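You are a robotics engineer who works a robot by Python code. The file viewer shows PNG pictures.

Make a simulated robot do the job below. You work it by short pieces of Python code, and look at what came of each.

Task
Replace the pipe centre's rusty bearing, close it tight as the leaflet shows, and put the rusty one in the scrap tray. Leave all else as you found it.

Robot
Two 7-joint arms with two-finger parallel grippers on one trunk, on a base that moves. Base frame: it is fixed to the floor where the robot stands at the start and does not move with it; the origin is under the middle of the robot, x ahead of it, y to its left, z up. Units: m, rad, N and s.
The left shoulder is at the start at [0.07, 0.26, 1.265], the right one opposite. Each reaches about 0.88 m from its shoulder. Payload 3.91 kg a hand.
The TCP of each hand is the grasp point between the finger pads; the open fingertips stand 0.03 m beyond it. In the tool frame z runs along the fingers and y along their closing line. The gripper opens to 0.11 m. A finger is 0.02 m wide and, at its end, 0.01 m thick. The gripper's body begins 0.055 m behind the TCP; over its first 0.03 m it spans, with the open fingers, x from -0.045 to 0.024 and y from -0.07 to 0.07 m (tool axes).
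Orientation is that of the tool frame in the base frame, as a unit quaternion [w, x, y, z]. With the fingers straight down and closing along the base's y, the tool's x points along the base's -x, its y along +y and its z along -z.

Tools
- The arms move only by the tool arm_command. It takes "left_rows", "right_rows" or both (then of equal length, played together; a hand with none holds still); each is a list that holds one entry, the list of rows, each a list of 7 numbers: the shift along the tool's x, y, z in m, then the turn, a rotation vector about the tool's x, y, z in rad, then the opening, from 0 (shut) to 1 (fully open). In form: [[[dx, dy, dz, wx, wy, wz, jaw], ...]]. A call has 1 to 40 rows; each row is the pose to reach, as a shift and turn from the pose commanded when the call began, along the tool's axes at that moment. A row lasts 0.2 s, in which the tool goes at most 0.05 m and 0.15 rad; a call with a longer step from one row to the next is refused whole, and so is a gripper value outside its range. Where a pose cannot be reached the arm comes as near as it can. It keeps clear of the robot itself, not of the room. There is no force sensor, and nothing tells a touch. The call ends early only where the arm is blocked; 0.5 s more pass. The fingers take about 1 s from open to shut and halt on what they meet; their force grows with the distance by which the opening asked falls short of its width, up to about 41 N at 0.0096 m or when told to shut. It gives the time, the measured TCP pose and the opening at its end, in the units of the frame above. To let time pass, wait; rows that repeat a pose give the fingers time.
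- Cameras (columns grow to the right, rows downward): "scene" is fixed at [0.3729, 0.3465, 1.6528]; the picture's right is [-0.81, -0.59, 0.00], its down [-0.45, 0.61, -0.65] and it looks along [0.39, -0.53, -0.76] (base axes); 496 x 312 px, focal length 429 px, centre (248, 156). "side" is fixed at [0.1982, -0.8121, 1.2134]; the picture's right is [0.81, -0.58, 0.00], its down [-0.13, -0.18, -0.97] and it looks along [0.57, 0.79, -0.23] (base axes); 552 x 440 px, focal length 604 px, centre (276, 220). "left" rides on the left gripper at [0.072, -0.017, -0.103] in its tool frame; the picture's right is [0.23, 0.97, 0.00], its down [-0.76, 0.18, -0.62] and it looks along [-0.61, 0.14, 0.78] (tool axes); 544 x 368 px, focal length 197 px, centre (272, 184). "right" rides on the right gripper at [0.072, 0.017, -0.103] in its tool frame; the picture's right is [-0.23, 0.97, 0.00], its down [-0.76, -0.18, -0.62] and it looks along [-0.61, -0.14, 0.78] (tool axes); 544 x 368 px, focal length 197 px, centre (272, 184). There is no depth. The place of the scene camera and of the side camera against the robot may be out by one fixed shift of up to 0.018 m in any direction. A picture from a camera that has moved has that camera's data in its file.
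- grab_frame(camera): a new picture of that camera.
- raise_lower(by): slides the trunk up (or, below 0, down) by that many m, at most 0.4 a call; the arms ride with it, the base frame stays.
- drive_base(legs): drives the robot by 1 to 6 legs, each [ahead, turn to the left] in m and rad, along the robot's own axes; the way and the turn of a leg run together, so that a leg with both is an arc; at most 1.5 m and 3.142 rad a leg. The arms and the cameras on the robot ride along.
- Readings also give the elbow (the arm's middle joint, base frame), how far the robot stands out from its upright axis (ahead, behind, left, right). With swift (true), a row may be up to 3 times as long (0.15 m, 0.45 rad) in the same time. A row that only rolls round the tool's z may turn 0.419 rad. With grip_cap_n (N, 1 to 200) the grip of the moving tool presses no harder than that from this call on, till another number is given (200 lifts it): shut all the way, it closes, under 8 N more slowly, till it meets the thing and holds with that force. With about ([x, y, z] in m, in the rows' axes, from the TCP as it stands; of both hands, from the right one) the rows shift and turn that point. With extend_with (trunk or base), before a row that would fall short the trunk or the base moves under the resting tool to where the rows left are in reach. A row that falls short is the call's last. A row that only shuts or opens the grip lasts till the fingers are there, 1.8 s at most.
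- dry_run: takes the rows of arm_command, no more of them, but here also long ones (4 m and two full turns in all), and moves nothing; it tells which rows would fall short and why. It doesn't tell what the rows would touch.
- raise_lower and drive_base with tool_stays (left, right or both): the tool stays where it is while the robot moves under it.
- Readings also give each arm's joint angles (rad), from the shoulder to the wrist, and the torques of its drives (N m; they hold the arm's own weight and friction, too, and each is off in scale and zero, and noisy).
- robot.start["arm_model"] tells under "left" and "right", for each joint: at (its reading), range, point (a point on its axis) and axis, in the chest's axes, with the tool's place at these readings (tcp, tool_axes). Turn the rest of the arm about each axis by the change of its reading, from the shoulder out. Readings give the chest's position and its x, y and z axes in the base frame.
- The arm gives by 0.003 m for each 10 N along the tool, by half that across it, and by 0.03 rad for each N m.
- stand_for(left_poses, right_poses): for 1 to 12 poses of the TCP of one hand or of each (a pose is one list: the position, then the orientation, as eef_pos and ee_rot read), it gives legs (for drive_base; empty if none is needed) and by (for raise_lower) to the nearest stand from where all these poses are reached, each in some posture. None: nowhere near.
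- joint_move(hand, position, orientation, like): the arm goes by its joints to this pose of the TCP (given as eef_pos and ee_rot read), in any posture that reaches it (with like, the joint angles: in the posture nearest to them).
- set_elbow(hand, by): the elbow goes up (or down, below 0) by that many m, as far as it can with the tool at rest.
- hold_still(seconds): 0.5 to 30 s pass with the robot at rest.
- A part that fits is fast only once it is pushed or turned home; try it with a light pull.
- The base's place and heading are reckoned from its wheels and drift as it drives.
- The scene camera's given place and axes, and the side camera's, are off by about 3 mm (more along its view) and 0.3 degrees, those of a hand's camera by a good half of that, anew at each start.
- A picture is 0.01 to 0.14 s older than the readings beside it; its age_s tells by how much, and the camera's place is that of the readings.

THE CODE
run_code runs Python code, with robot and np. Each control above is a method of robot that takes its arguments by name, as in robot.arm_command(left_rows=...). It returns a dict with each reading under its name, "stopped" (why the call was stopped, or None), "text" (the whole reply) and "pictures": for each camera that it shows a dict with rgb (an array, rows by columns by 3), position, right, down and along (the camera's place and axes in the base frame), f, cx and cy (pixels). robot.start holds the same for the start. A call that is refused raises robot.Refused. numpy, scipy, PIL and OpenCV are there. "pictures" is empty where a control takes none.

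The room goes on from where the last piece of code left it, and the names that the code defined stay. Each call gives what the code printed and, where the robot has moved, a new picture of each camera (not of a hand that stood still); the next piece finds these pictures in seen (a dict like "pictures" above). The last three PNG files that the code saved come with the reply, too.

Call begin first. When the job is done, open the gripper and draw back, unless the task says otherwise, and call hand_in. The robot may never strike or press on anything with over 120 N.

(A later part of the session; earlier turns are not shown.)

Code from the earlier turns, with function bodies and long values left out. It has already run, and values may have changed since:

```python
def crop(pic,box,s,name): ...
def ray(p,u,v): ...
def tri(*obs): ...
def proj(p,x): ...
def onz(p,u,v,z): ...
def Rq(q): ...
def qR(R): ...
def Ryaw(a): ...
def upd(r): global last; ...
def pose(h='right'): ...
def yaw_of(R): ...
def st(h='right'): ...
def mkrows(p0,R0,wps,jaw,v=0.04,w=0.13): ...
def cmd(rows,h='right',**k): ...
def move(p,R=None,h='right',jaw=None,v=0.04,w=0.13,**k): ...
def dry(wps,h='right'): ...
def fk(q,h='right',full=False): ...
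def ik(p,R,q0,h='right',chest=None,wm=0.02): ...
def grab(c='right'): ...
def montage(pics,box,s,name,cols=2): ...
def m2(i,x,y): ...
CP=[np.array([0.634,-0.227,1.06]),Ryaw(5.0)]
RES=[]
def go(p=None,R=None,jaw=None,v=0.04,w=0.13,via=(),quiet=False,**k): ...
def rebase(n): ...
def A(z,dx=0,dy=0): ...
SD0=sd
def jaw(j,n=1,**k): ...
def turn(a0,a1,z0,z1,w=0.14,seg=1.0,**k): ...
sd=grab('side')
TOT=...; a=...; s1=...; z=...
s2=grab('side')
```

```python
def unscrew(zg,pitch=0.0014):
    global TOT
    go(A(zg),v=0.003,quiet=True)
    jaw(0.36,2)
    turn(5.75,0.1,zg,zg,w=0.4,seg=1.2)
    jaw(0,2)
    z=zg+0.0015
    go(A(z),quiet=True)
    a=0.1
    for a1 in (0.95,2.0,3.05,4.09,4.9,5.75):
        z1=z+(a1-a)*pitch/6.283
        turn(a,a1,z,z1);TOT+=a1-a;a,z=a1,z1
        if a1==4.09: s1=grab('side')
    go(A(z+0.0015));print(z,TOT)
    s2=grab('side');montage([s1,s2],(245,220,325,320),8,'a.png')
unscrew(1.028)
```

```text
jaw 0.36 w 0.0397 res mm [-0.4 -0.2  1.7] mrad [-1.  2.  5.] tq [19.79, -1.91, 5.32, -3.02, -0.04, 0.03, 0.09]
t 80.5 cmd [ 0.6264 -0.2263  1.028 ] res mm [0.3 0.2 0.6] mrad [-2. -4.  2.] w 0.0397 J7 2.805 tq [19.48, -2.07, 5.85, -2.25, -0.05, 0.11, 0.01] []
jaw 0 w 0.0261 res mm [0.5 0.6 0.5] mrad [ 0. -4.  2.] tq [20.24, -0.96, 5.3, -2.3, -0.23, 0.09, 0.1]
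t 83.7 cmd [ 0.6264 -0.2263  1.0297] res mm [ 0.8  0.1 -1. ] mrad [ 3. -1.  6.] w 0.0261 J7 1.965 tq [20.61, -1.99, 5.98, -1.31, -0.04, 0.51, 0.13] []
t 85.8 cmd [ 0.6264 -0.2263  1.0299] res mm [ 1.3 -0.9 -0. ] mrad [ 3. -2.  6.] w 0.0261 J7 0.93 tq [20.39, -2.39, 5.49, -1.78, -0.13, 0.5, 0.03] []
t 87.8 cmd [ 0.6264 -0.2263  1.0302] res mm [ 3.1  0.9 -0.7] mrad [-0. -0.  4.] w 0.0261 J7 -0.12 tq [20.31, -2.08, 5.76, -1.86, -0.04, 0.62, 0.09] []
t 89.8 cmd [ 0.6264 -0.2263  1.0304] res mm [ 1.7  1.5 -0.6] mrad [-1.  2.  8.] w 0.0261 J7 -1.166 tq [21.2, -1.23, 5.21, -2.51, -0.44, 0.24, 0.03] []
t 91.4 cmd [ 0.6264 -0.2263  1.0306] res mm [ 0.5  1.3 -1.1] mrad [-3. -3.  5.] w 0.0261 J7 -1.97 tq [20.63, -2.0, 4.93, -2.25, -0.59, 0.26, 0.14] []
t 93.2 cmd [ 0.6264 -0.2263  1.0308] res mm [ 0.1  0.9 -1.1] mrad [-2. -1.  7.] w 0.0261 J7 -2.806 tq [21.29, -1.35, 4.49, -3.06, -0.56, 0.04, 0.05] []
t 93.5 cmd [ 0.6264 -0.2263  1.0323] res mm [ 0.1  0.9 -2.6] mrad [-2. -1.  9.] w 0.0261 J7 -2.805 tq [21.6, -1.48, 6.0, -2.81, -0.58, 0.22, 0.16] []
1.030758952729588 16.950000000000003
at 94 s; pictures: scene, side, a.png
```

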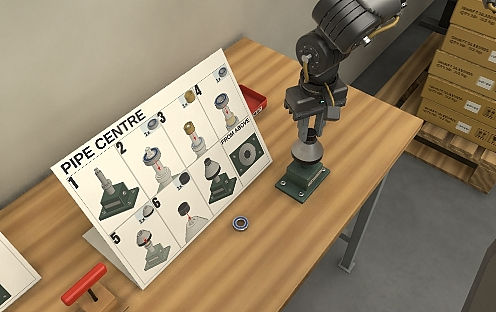

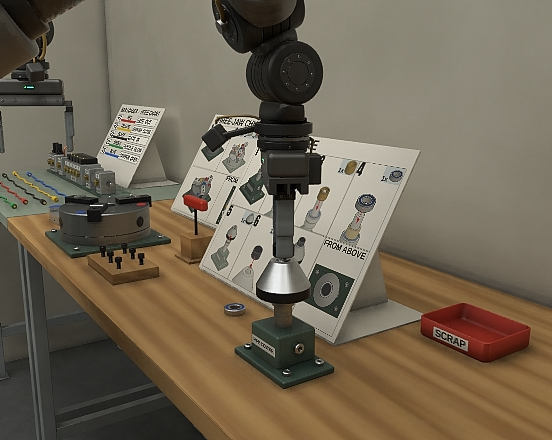

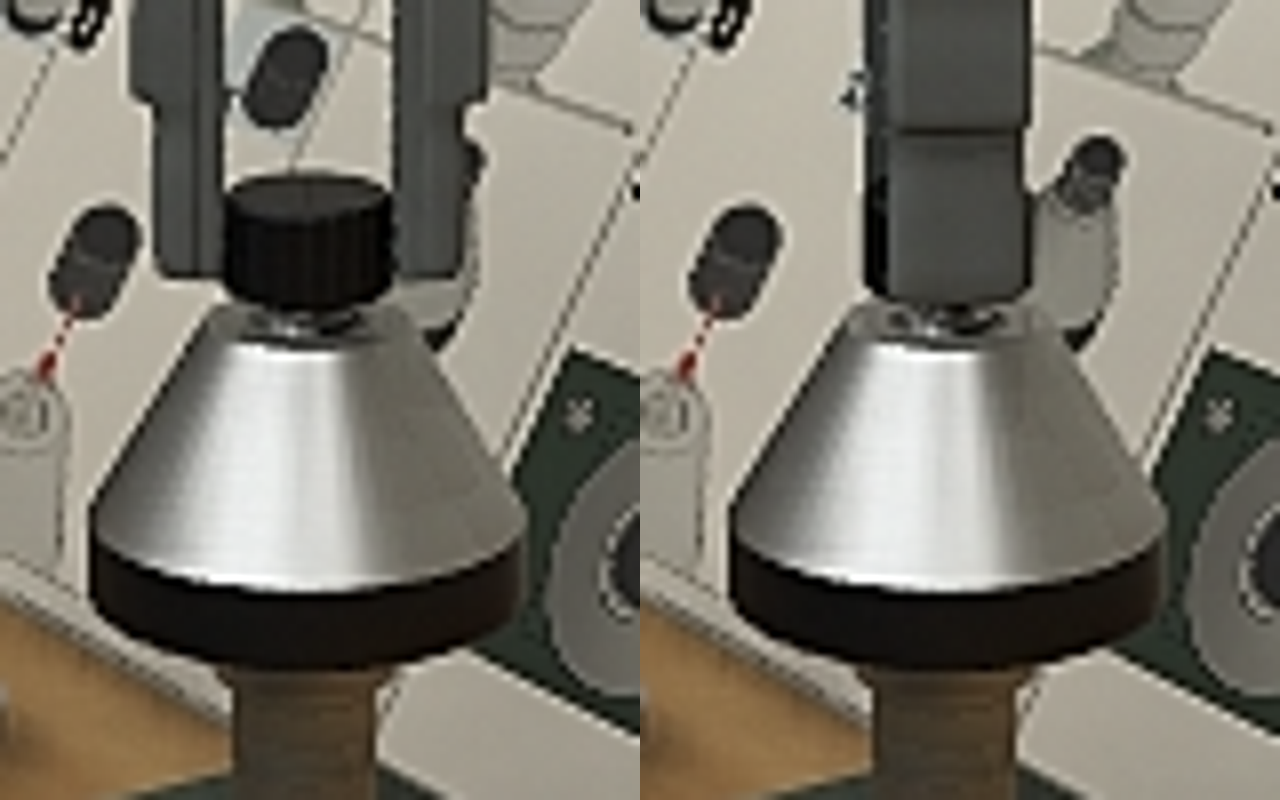

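```python
s1=grab('side')
go(A(1.0343))
s2=grab('side');montage([s1,s2],(245,220,325,320),8,'a.png')
```

```text
t 94.0 cmd [ 0.6264 -0.2263  1.0343] res mm [ 0.1  0.9 -4.6] mrad [-1. -2.  7.] w 0.0261 J7 -2.803 tq [24.97, -0.78, 6.43, -3.67, -0.71, 0.2, 0.12] []
at 94 s; pictures: scene, side, a.png
```

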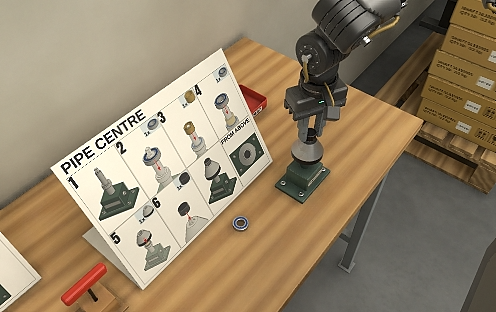

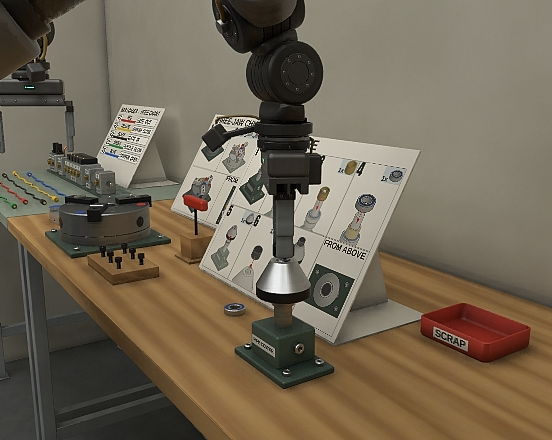

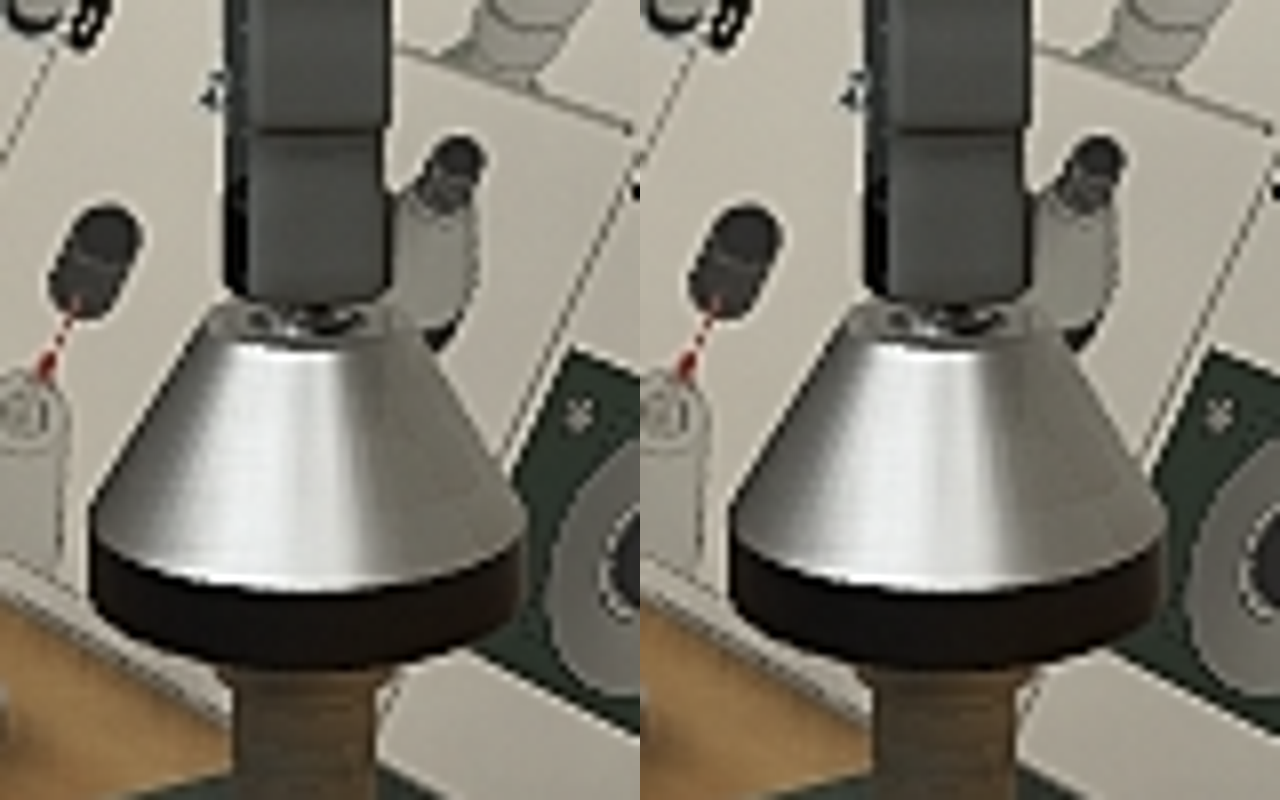

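```python
unscrew(1.0292)
```

```text
jaw 0.36 w 0.04 res mm [-0.7 -1.  -0.1] mrad [-0. -0.  5.] tq [18.8, -2.47, 5.78, -3.13, -0.03, 0.01, 0.1]
t 99.2 cmd [ 0.6264 -0.2263  1.0292] res mm [-0.6 -1.1 -0.2] mrad [6. 0. 0.] w 0.04 J7 2.801 tq [20.14, -2.26, 5.92, -2.18, -0.04, 0.03, 0.01] []
jaw 0 w 0.0261 res mm [ 0.5 -0.1  0.5] mrad [6. 0. 2.] tq [19.8, -0.93, 5.24, -2.64, -0.43, -0.14, 0.08]
t 102.5 cmd [ 0.6264 -0.2263  1.0309] res mm [ 0.7 -0.4 -0.9] mrad [5. 3. 1.] w 0.0261 J7 1.962 tq [21.82, -1.98, 5.67, -2.76, -0.58, 0.03, 0.11] []
t 104.6 cmd [ 0.6264 -0.2263  1.0311] res mm [ 1.2 -1.  -1.2] mrad [ 5.  4. -0.] w 0.0261 J7 0.927 tq [20.92, -1.73, 5.56, -3.08, -0.35, -0.08, 0.05] []
t 106.6 cmd [ 0.6264 -0.2263  1.0314] res mm [ 1.4 -0.6 -1.3] mrad [4. 2. 4.] w 0.0261 J7 -0.119 tq [20.79, -1.92, 4.9, -2.18, -0.37, 0.17, 0.02] []
t 108.6 cmd [ 0.6264 -0.2263  1.0316] res mm [ 1.8  0.3 -1.3] mrad [-0. -0.  1.] w 0.0261 J7 -1.157 tq [20.85, -1.89, 5.0, -2.54, -0.42, 0.26, 0.05] []
t 110.2 cmd [ 0.6264 -0.2263  1.0318] res mm [ 1.4  0.4 -1.3] mrad [3. 0. 7.] w 0.0261 J7 -1.969 tq [22.55, -1.1, 5.14, -3.17, -0.8, -0.15, 0.05] []
t 112.0 cmd [ 0.6264 -0.2263  1.032 ] res mm [ 0.6  0.4 -1. ] mrad [ 2. -1.  5.] w 0.0261 J7 -2.819 tq [20.96, -1.63, 4.57, -3.17, -0.6, 0.02, 0.07] []
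t 112.5 cmd [ 0.6264 -0.2263  1.0335] res mm [ 0.6  0.4 -2.5] mrad [ 2. -1.  5.] w 0.0261 J7 -2.817 tq [23.22, -0.8, 5.97, -3.2, -0.53, 0.23, 0.1] []
1.0319589527295878 22.60000000000001
at 113 s; pictures: scene, side, a.png
```

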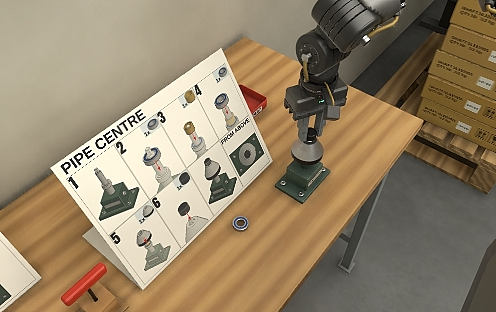

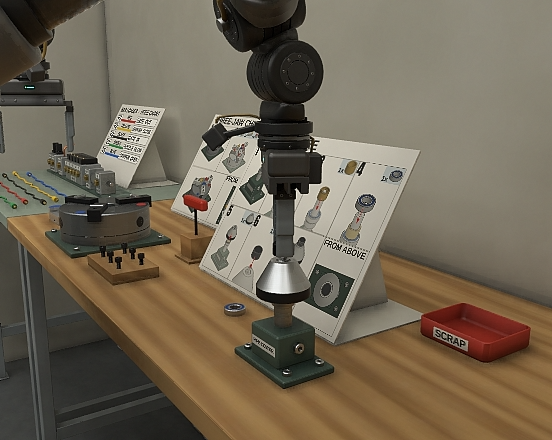

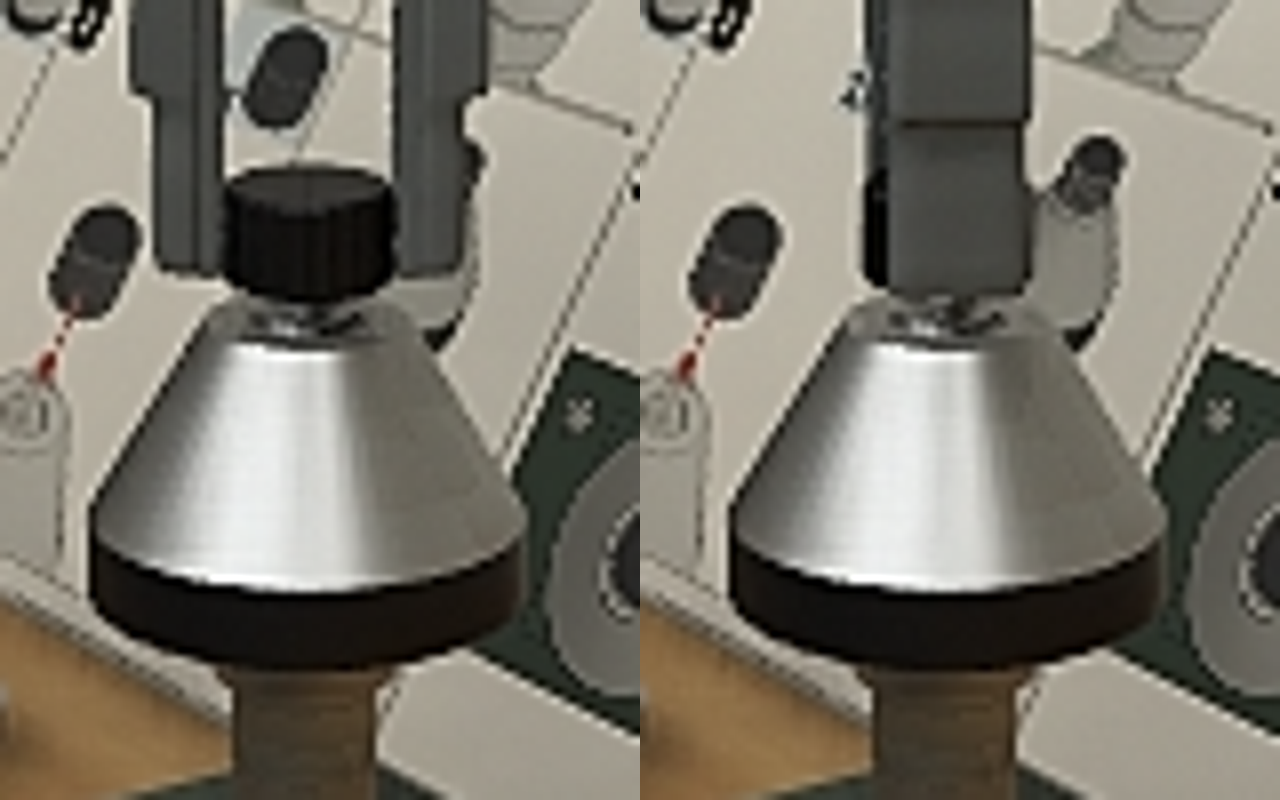

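```python
unscrew(1.0306,0.0015)
```

```text
jaw 0.36 w 0.0401 res mm [-0.5 -0.5  0.8] mrad [ 2. -1.  5.] tq [19.04, -2.76, 5.41, -3.15, 0.02, -0.05, 0.14]
t 117.2 cmd [ 0.6264 -0.2263  1.0306] res mm [-0.5 -0.6  1.1] mrad [ 4. -4. -4.] w 0.0401 J7 2.801 tq [19.21, -1.9, 6.61, -2.49, -0.11, 0.1, 0.05] []
jaw 0 w 0.0255 res mm [-0.2 -0.1  0.9] mrad [ 4. -4.  4.] tq [20.04, -1.5, 5.87, -2.56, -0.15, -0.03, 0.14]
t 120.4 cmd [ 0.6264 -0.2263  1.0323] res mm [ 0.4 -0.2 -1.5] mrad [ 3. -1.  4.] w 0.0255 J7 1.95 tq [22.75, -1.33, 6.24, -2.48, -0.33, 0.01, 0.08] []
t 122.4 cmd [ 0.6264 -0.2263  1.0326] res mm [ 0.8  0.1 -1.7] mrad [ 1. -3.  3.] w 0.0255 J7 0.918 tq [22.0, -2.69, 6.87, -2.78, -0.02, 0.44, 0.09] []
t 124.4 cmd [ 0.6264 -0.2263  1.0328] res mm [ 1.2 -0.5  0.9] mrad [-0. -4.  8.] w 0.0255 J7 -0.126 tq [19.03, -2.01, 5.44, -2.44, -0.34, 0.44, 0.06] []
t 126.5 cmd [ 0.6264 -0.2263  1.0331] res mm [1.  0.  0.2] mrad [ 5. -2.  8.] w 0.0255 J7 -1.161 tq [18.81, -0.9, 4.86, -2.45, -0.41, 0.2, 0.11] []
t 128.1 cmd [ 0.6264 -0.2263  1.0332] res mm [ 0.7 -1.1  1.7] mrad [ 9. -2.  2.] w 0.0256 J7 -1.977 tq [18.67, -1.41, 4.53, -2.53, -0.75, 0.1, 0.03] []
t 129.9 cmd [ 0.6264 -0.2263  1.0334] res mm [ 0.7 -1.   1.3] mrad [-1. -2.  7.] w 0.0256 J7 -2.817 tq [20.19, -1.07, 4.38, -2.66, -0.64, 0.06, 0.05] []
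t 130.3 cmd [ 0.6264 -0.2263  1.0349] res mm [ 0.7 -0.9 -0.1] mrad [-1. -2.  7.] w 0.0256 J7 -2.817 tq [20.1, -2.03, 5.27, -3.2, -0.48, 0.12, 0.1] []
1.0334488779245583 28.250000000000014
at 130 s; pictures: scene, side, a.png
```

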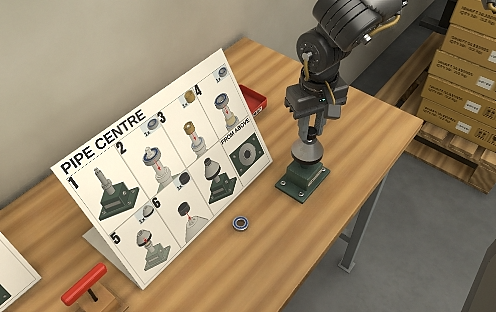

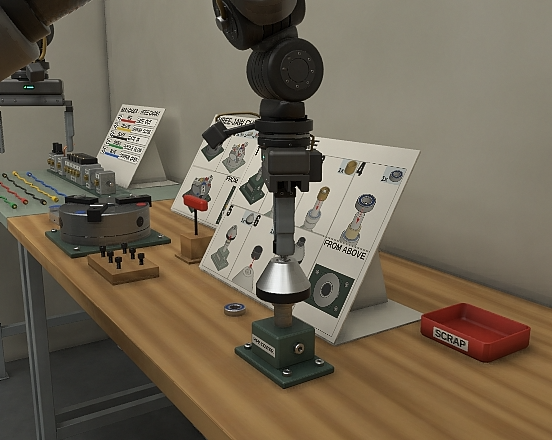

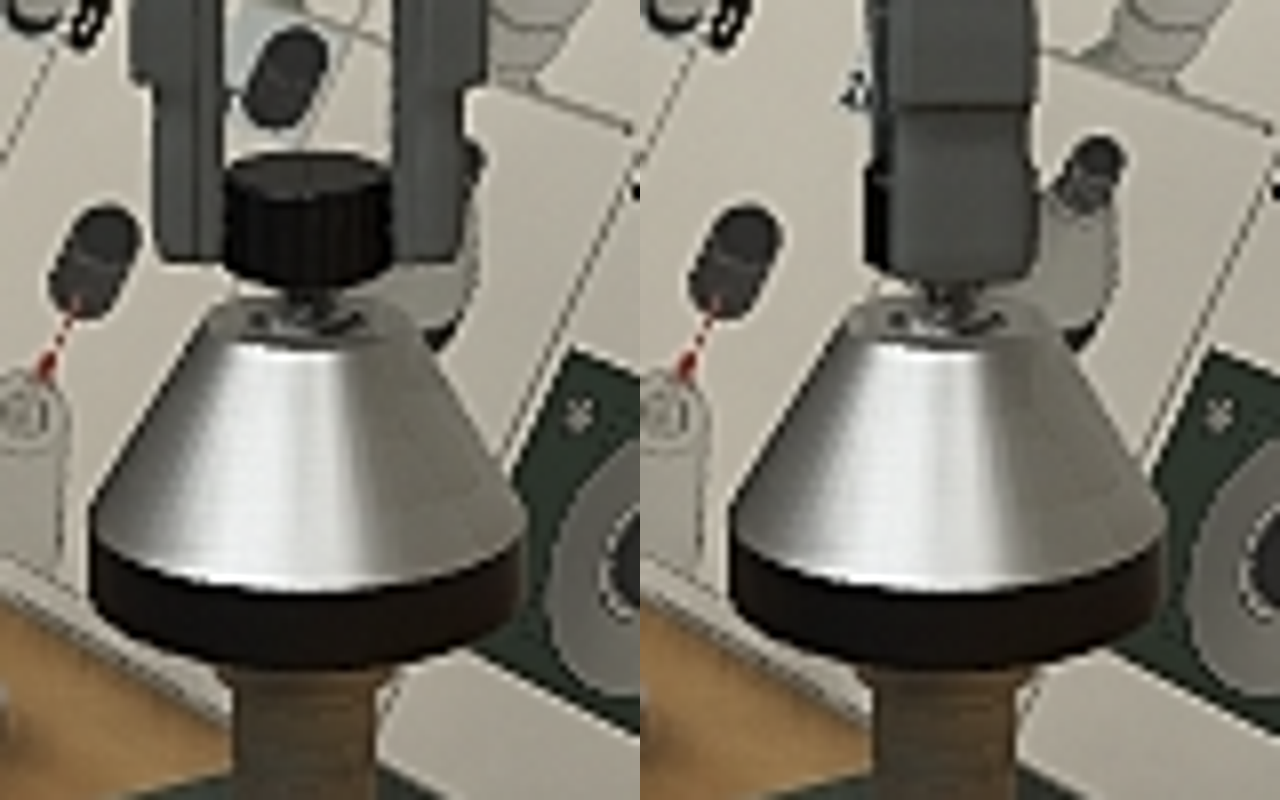

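```python
go(A(1.038),v=0.002)
if abs(RES[-1][2])<0.002:
    go(A(1.06),v=0.005)
    turn(5.75,4.09,1.06,1.06)
s2=grab('side');crop(s2,(235,190,335,310),8,'a.png');crop(grab(),(200,60,350,210),6,'b.png')
```

```text
t 131.0 cmd [ 0.6264 -0.2263  1.038 ] res mm [-0.2 -1.  -0.6] mrad [-1. -4.  1.] w 0.0256 J7 -2.815 tq [19.81, -2.19, 5.19, -3.51, -0.14, 0.09, 0.13] []
t 132.4 cmd [ 0.6264 -0.2263  1.06  ] res mm [-1.3  0.   0.4] mrad [-1. -4.  1.] w 0.0256 J7 -2.826 tq [19.45, -2.03, 5.67, -2.62, -0.12, 0.06, 0.11] []
t 135.3 cmd [ 0.6264 -0.2263  1.06  ] res mm [-0.9 -0.5  0.5] mrad [2. 1. 6.] w 0.0256 J7 -1.201 tq [20.19, -1.89, 5.9, -2.0, -0.03, 0.01, 0.07] []
at 135 s; pictures: scene, right, side, a.png, b.png
```

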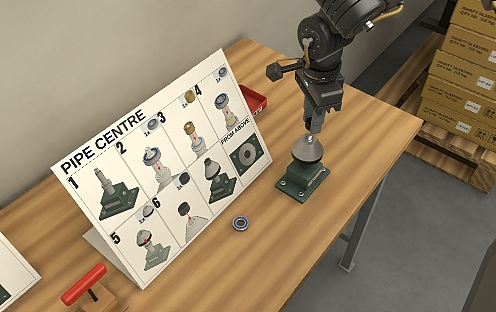

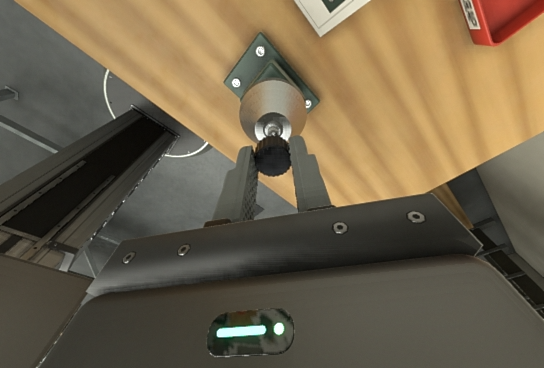

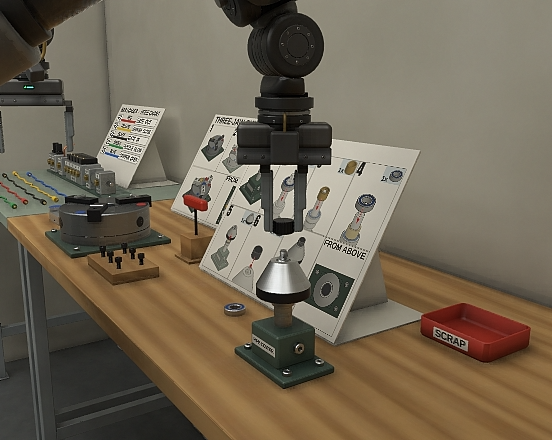

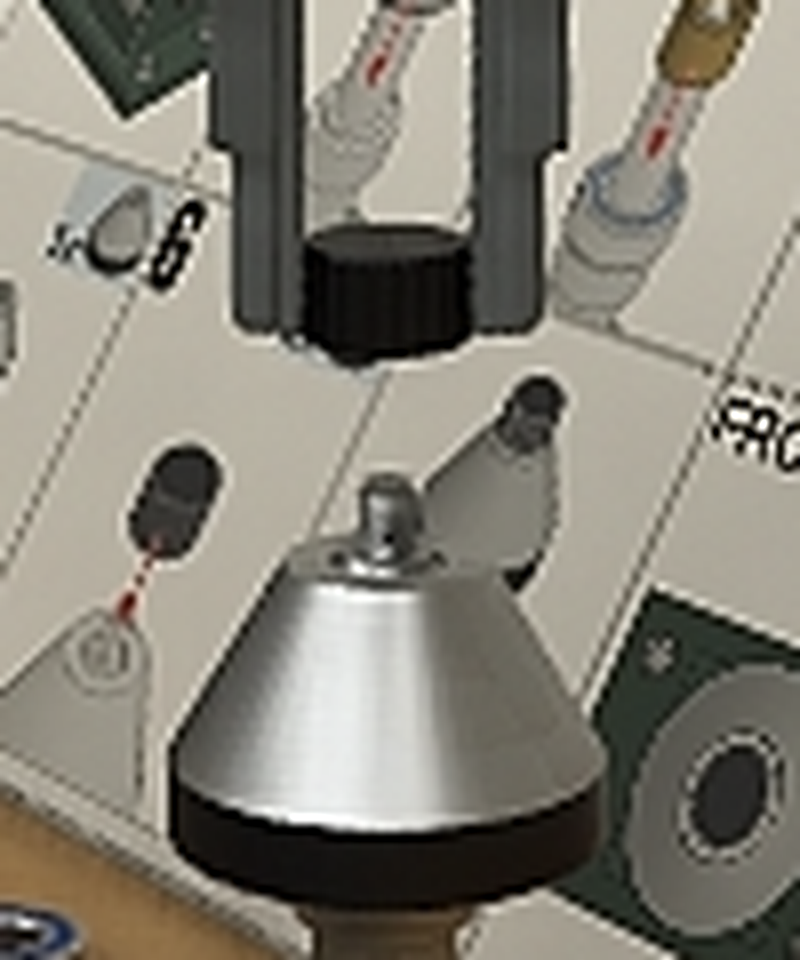

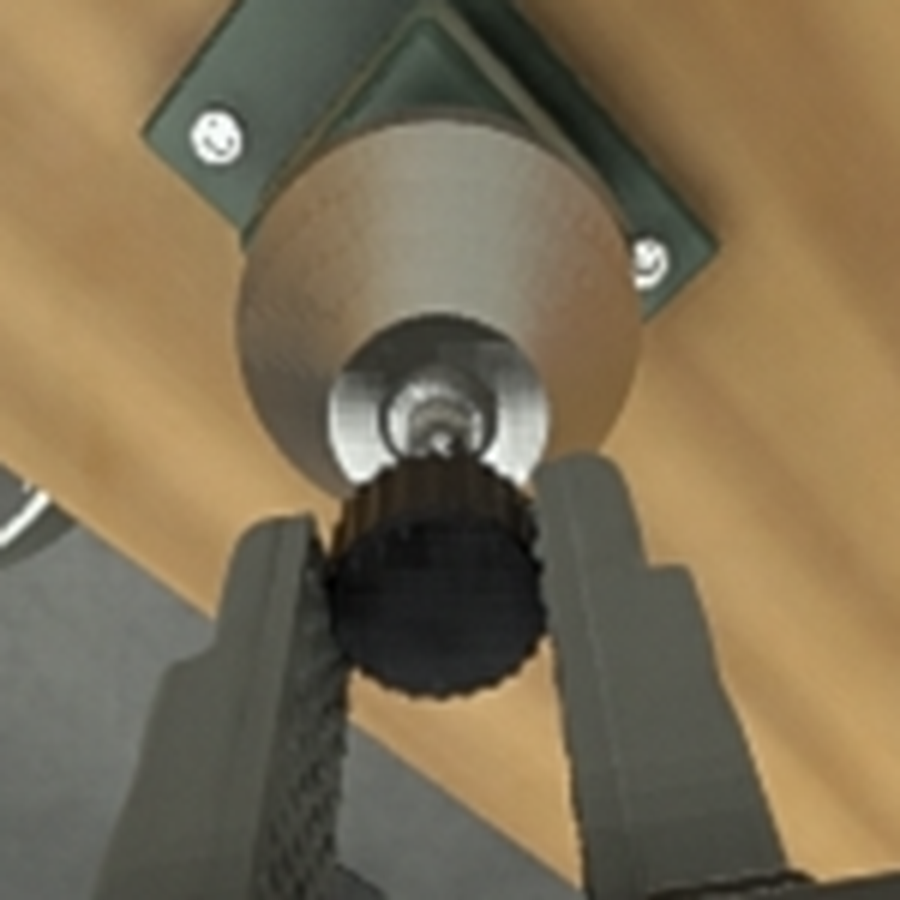

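```python
turn(4.09,0.95,1.06,1.06,w=0.14)
CAPP=np.array([0.57,-0.075])
go([*CAPP,1.06],v=0.03)
go([*CAPP,0.90],v=0.03)
def descend(z1,step=0.001,lag=0.0022,base=0.0005):
    while CP[0][2]>z1+1e-6:
        p=CP[0].copy();p[2]=max(z1,p[2]-step);go(p)
        if RES[-1][2]-base>lag: print('contact');return True
    return False
go([*CAPP,0.892],v=0.004)
descend(0.880,0.0015)
crop(grab(),(200,60,350,210),6,'b.png')
```

```text
t 140.4 cmd [ 0.6264 -0.2263  1.06  ] res mm [ 0.5 -0.6  0. ] mrad [0. 0. 1.] w 0.0256 J7 1.936 tq [19.63, -2.24, 6.08, -3.5, -0.12, 0.15, 0.06] []
t 142.3 cmd [ 0.57  -0.075  1.06 ] res mm [ 0.9 -1.9 -1.9] mrad [4. 2. 1.] w 0.0256 J7 2.367 tq [18.55, 1.39, 5.65, -2.41, -0.03, 0.01, 0.08] []
t 143.9 cmd [ 0.57  -0.075  0.9  ] res mm [-0.6  0.7 -0.6] mrad [4. 2. 6.] w 0.0256 J7 2.363 tq [21.11, 1.29, 6.17, -0.57, -0.11, 0.0, 0.18] []
t 144.9 cmd [ 0.57  -0.075  0.892] res mm [ 1.3  0.8 -0.1] mrad [4. 2. 6.] w 0.0256 J7 2.354 tq [21.3, 0.23, 5.78, -0.45, -0.08, 0.02, 0.07] []
t 145.4 cmd [ 0.57   -0.075   0.8905] res mm [ 0.5  0.  -0. ] mrad [4. 2. 6.] w 0.0256 J7 2.353 tq [20.61, 0.08, 5.52, -1.21, 0.02, 0.01, 0.14] []
t 145.9 cmd [ 0.57  -0.075  0.889] res mm [ 0.6 -0.5  1.6] mrad [4. 2. 6.] w 0.0256 J7 2.353 tq [20.58, 0.47, 5.74, -1.27, -0.09, 0.03, 0.03] []
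t 146.4 cmd [ 0.57   -0.075   0.8875] res mm [-0.1  0.1  0.8] mrad [4. 2. 4.] w 0.0256 J7 2.354 tq [20.88, 0.47, 5.85, -0.74, 0.0, -0.02, 0.11] []
t 146.8 cmd [ 0.57  -0.075  0.886] res mm [ 1.  -0.5  1.5] mrad [4. 2. 6.] w 0.0256 J7 2.353 tq [20.86, 0.54, 5.76, -1.1, 0.05, 0.0, 0.11] []
t 147.3 cmd [ 0.57   -0.075   0.8845] res mm [ 0.5 -0.2  0.7] mrad [4. 2. 6.] w 0.0256 J7 2.354 tq [20.45, -0.28, 5.66, -0.9, 0.01, 0.03, 0.11] []
t 147.9 cmd [ 0.57  -0.075  0.883] res mm [ 0.6 -1.   0.5] mrad [4. 2. 6.] w 0.0256 J7 2.351 tq [20.48, -0.05, 5.86, -1.08, 0.0, -0.02, 0.09] []
t 148.3 cmd [ 0.57   -0.075   0.8815] res mm [1.6 0.3 2.6] mrad [4. 2. 6.] w 0.0256 J7 2.349 tq [21.34, 0.32, 6.17, -0.35, -0.12, -0.02, 0.1] []
t 148.7 cmd [ 0.57  -0.075  0.88 ] res mm [1.6 0.3 4.1] mrad [ 3. -1.  6.] w 0.0256 J7 2.349 tq [19.38, -0.28, 5.41, -1.08, -0.04, -0.15, 0.08] []
contact
at 149 s; pictures: scene, right, side, b.png
```

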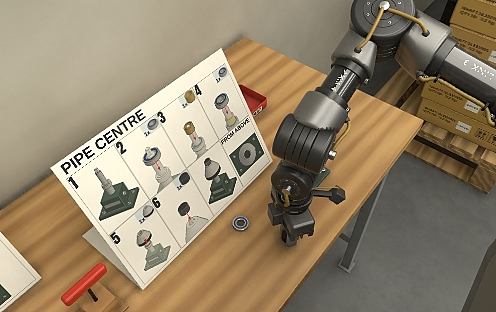

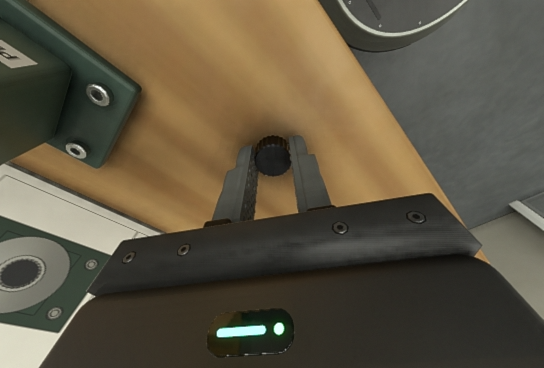

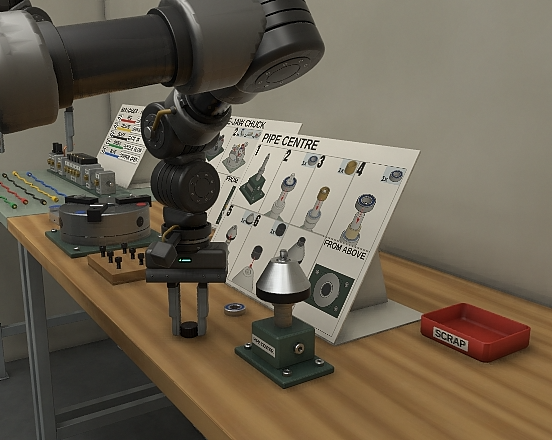

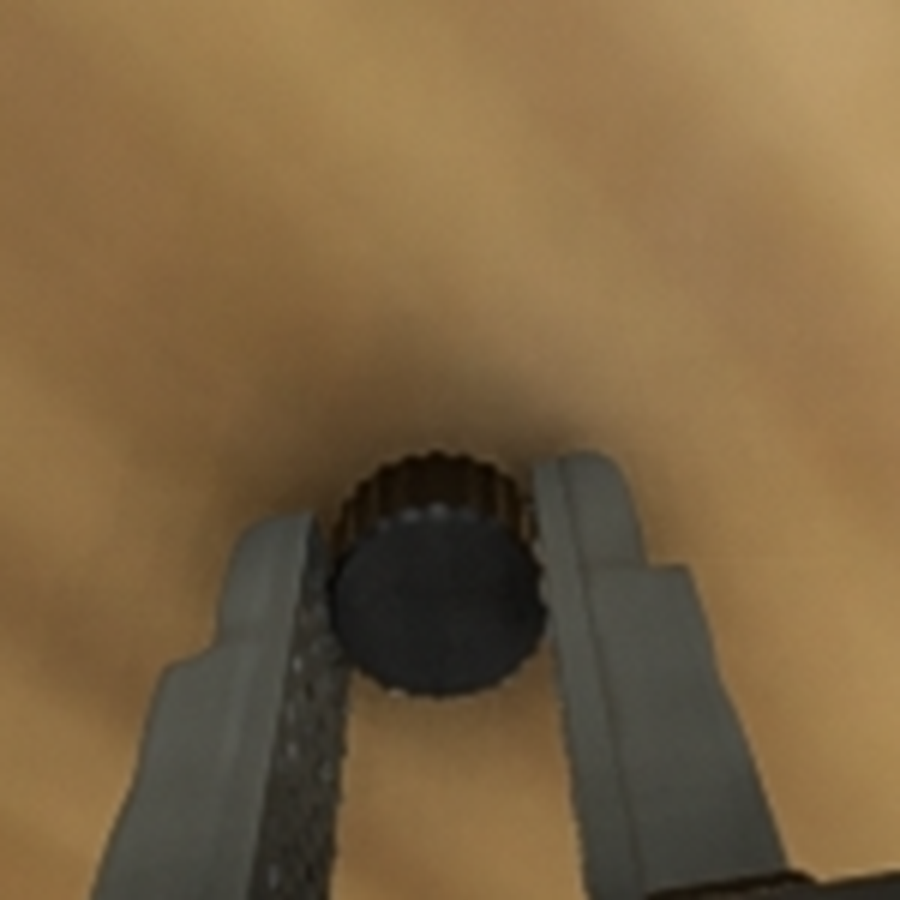

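```python
go([*CAPP,0.8825]);CAPIMG=grab()
jaw(0.36,2)
CAPIMG2=grab()
go([*CAPP,0.91],v=0.01)
go([*CAPP,1.06],v=0.04,jaw=0.85)
go(A(1.06))
go(A(0.99),v=0.015)
s2=grab('side');crop(s2,(225,220,345,340),8,'a.png');montage([CAPIMG,CAPIMG2],(220,100,320,200),6,'b.png')
```

```text
t 149.4 cmd [ 0.57   -0.075   0.8825] res mm [-0.8  1.4  1.6] mrad [4. 2. 6.] w 0.0256 J7 2.351 tq [20.95, 0.79, 5.87, -1.28, -0.09, 0.03, 0.14] []
jaw 0.36 w 0.0394 res mm [-0.6  1.6  1.5] mrad [4. 2. 6.] tq [20.73, -0.14, 6.16, -0.56, -0.05, 0.07, 0.08]
t 151.2 cmd [ 0.57  -0.075  0.91 ] res mm [-0.3 -0.6  1.1] mrad [ 3. -1.  6.] w 0.0394 J7 2.368 tq [20.51, 0.2, 6.16, -1.66, -0.12, 0.07, 0.11] []
t 153.0 cmd [ 0.57  -0.075  1.06 ] res mm [-3.6  0.3  0.4] mrad [4. 0. 3.] w 0.093 J7 2.377 tq [18.81, 1.33, 5.46, -2.64, -0.13, -0.04, 0.17] []
t 155.1 cmd [ 0.6264 -0.2263  1.06  ] res mm [-1.8 -0.8 -0.9] mrad [4. 2. 3.] w 0.093 J7 1.941 tq [19.21, -1.75, 5.72, -2.86, -0.06, 0.07, 0.14] []
t 156.7 cmd [ 0.6264 -0.2263  0.99  ] res mm [ 0.2 -2.   0.8] mrad [4. 2. 3.] w 0.093 J7 1.963 tq [20.82, -1.33, 6.08, -1.67, -0.12, 0.03, 0.14] []
at 157 s; pictures: scene, right, side, a.png, b.png
```

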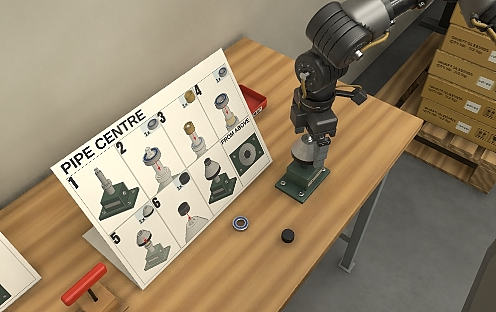

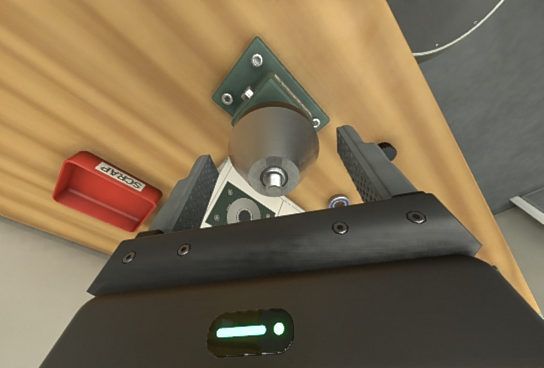

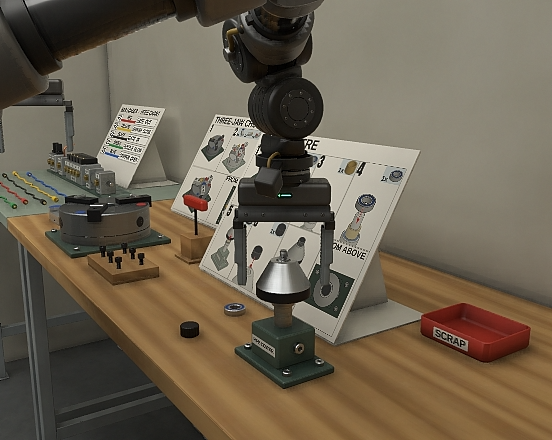

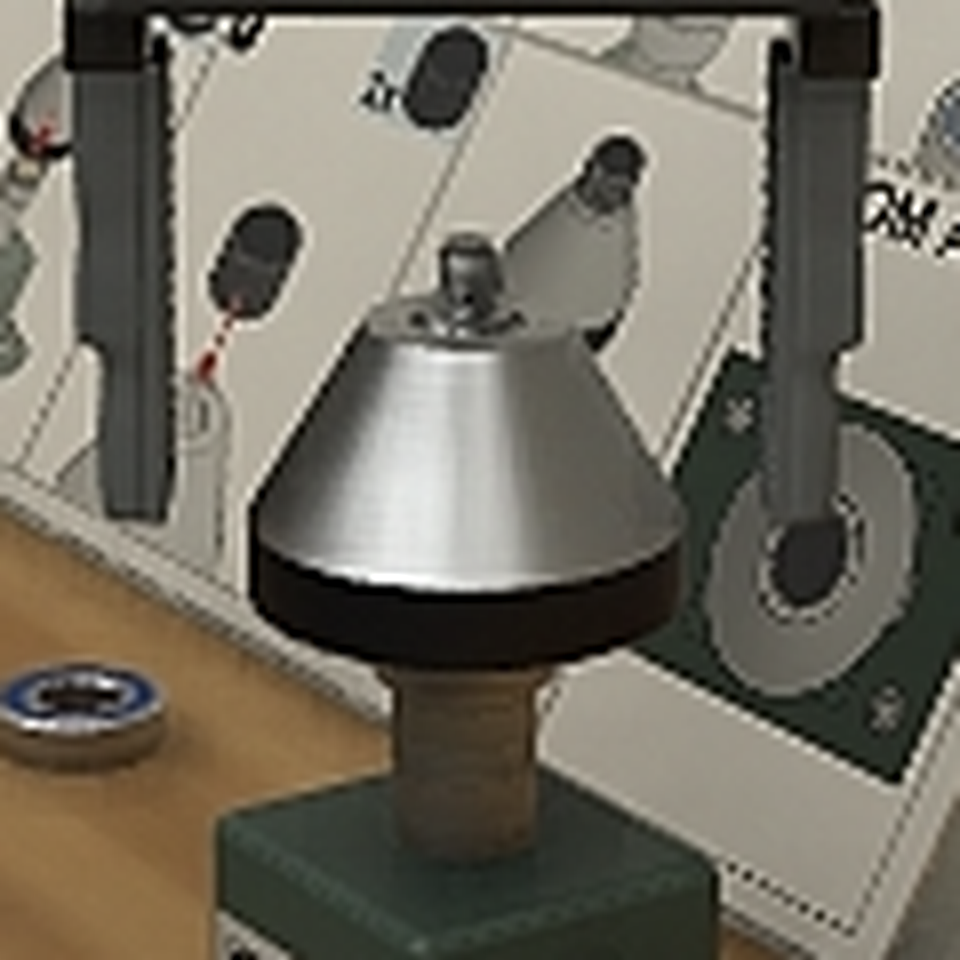

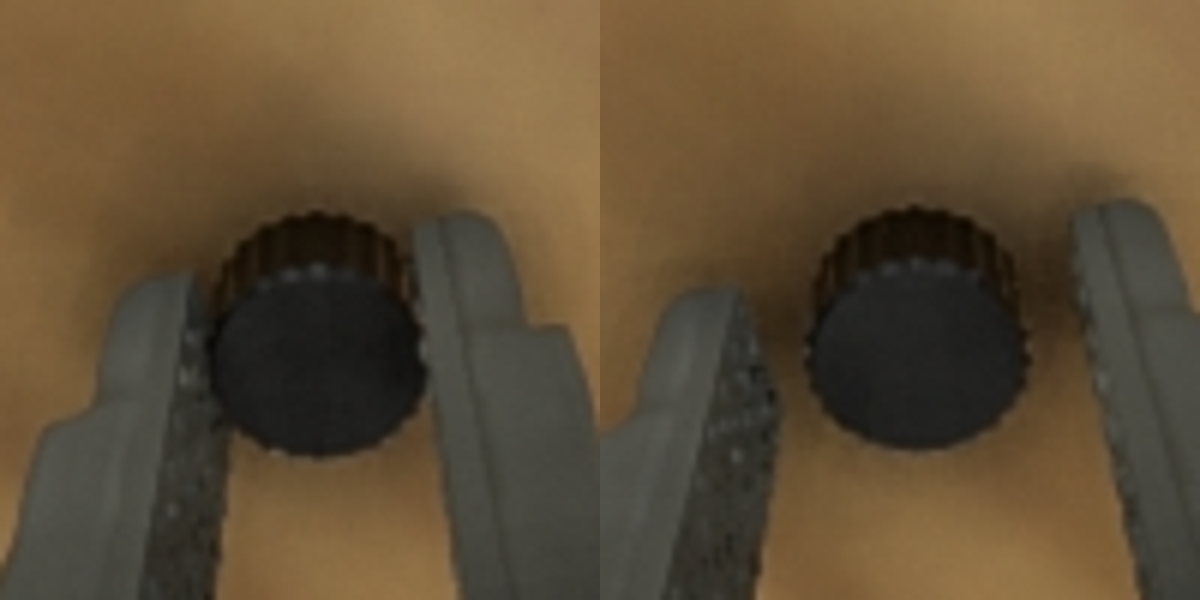

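```python
go(A(0.9765),v=0.005)
C0=grab()
jaw(0,2)
C1=grab();s1=grab('side')
go(A(0.981),v=0.002)
go(A(0.99),v=0.003)
s2=grab('side');montage([s1,s2],(235,230,335,340),6,'a.png');montage([C0,C1,grab()],(190,80,360,230),3,'b.png',3)
```

```text
t 157.7 cmd [ 0.6264 -0.2263  0.9765] res mm [ 0.6 -0.7  0.5] mrad [4. 0. 3.] w 0.093 J7 1.963 tq [20.53, -1.69, 5.75, -2.54, -0.09, -0.02, 0.12] []
jaw 0 w 0.0694 res mm [ 0.7 -0.5  0.3] mrad [4. 2. 3.] tq [20.32, -2.37, 6.03, -1.85, -0.18, 0.05, 0.14]
t 159.8 cmd [ 0.6264 -0.2263  0.981 ] res mm [ 0.4 -1.8 -1.9] mrad [1. 3. 3.] w 0.0694 J7 1.962 tq [24.12, -1.8, 7.4, -2.73, -0.1, 0.01, 0.06] []
t 160.9 cmd [ 0.6264 -0.2263  0.99  ] res mm [-0.3 -0.6 -0.4] mrad [4. 2. 3.] w 0.0694 J7 1.967 tq [22.52, -2.08, 7.24, -2.91, -0.06, 0.09, 0.08] []
at 161 s; pictures: scene, right, side, a.png, b.png
```

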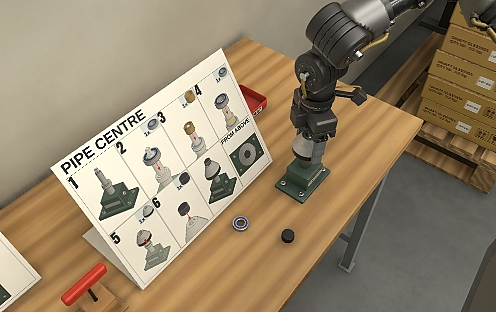

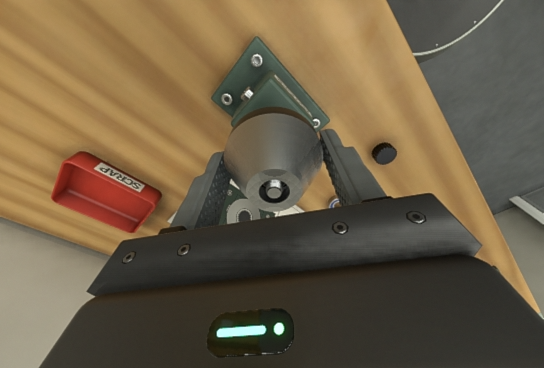

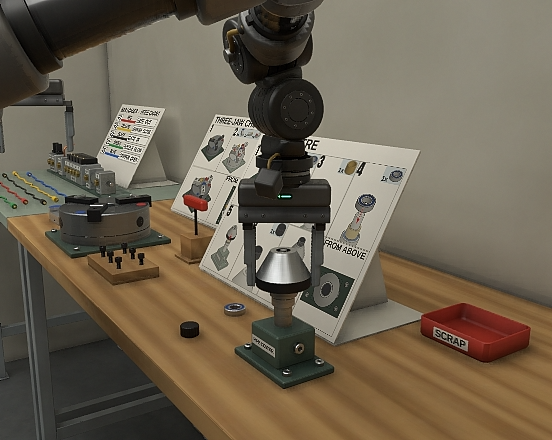

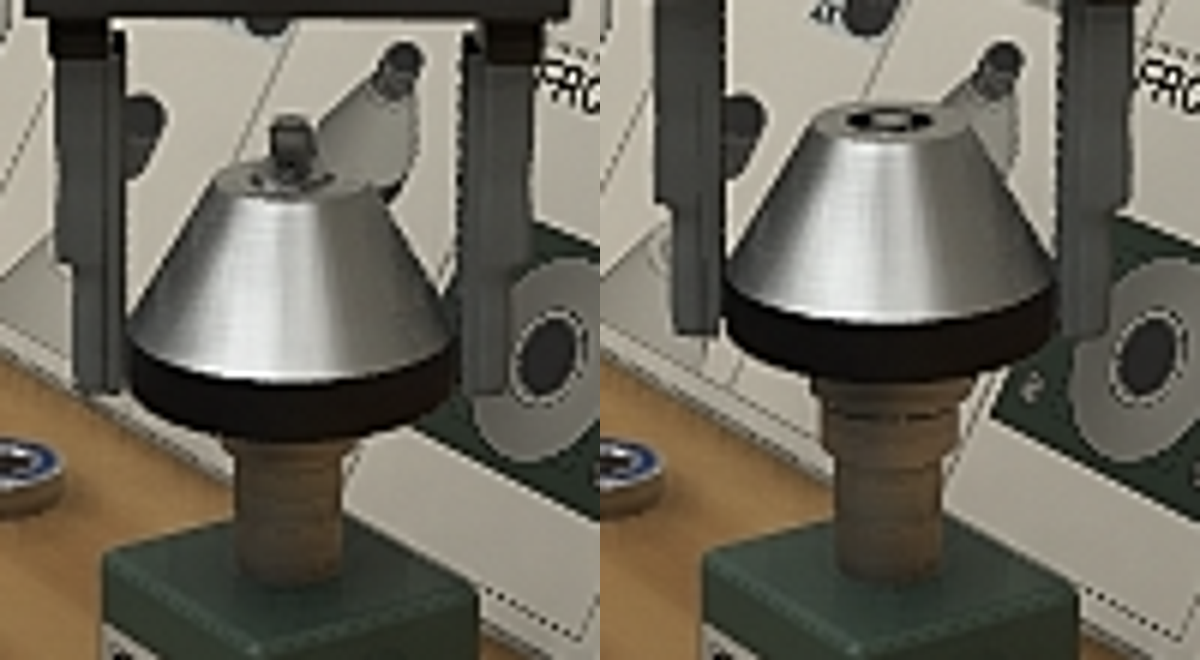

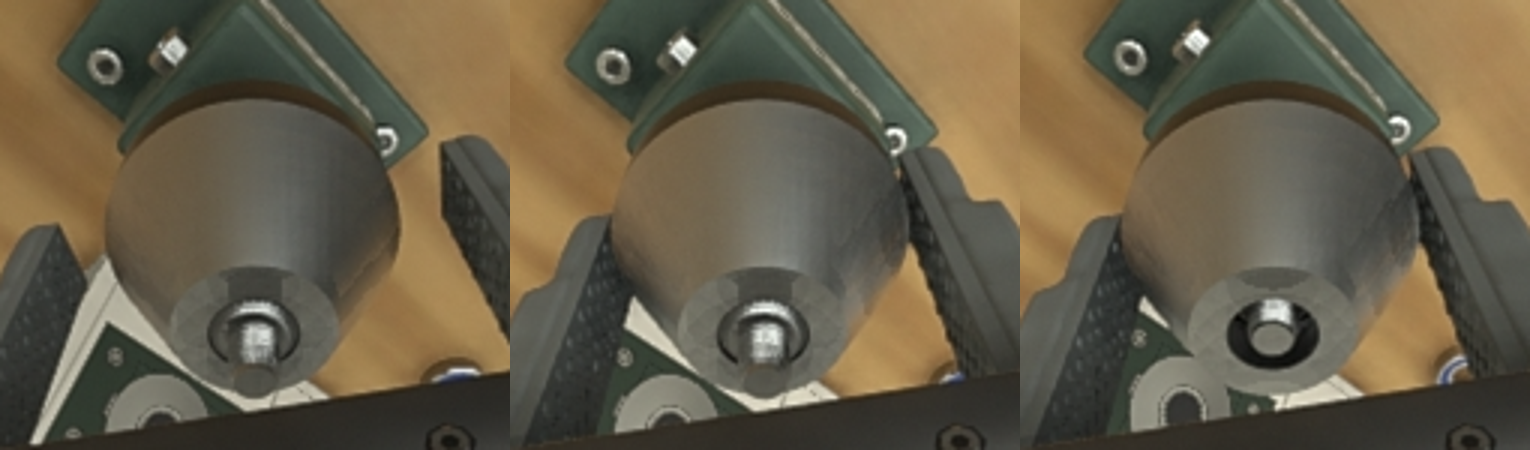

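```python
CONE_TRACE=[]
for z in (1.005,1.02,1.035,1.055):
    go(A(z),v=0.004);CONE_TRACE.append((z,grab('side'),grab()))
montage([c[1] for c in CONE_TRACE],(245,190,325,340),5,'a.png',4)
crop(CONE_TRACE[-1][1],(255,235,315,330),12,'b.png')
```

```text
t 162.1 cmd [ 0.6264 -0.2263  1.005 ] res mm [ 1.  -1.8  0.7] mrad [4. 2. 3.] w 0.0694 J7 1.962 tq [23.26, -2.25, 7.25, -2.73, -0.1, 0.09, 0.07] []
t 163.3 cmd [ 0.6264 -0.2263  1.02  ] res mm [ 0.2 -1.4 -0.2] mrad [4. 2. 3.] w 0.0694 J7 1.958 tq [22.61, -2.04, 7.31, -3.18, -0.06, 0.06, 0.16] []
t 164.4 cmd [ 0.6264 -0.2263  1.035 ] res mm [ 1.3  0.1 -0.7] mrad [4. 2. 3.] w 0.0694 J7 1.951 tq [22.76, -1.21, 7.54, -3.06, -0.08, 0.06, 0.12] []
t 166.7 cmd [ 0.6264 -0.2263  1.055 ] res mm [ 0.  -1.7  1.7] mrad [4. 2. 3.] w 0.0694 J7 1.937 tq [22.19, -1.99, 7.22, -3.34, -0.12, 0.08, 0.09] []
at 167 s; pictures: scene, right, side, a.png, b.png
```

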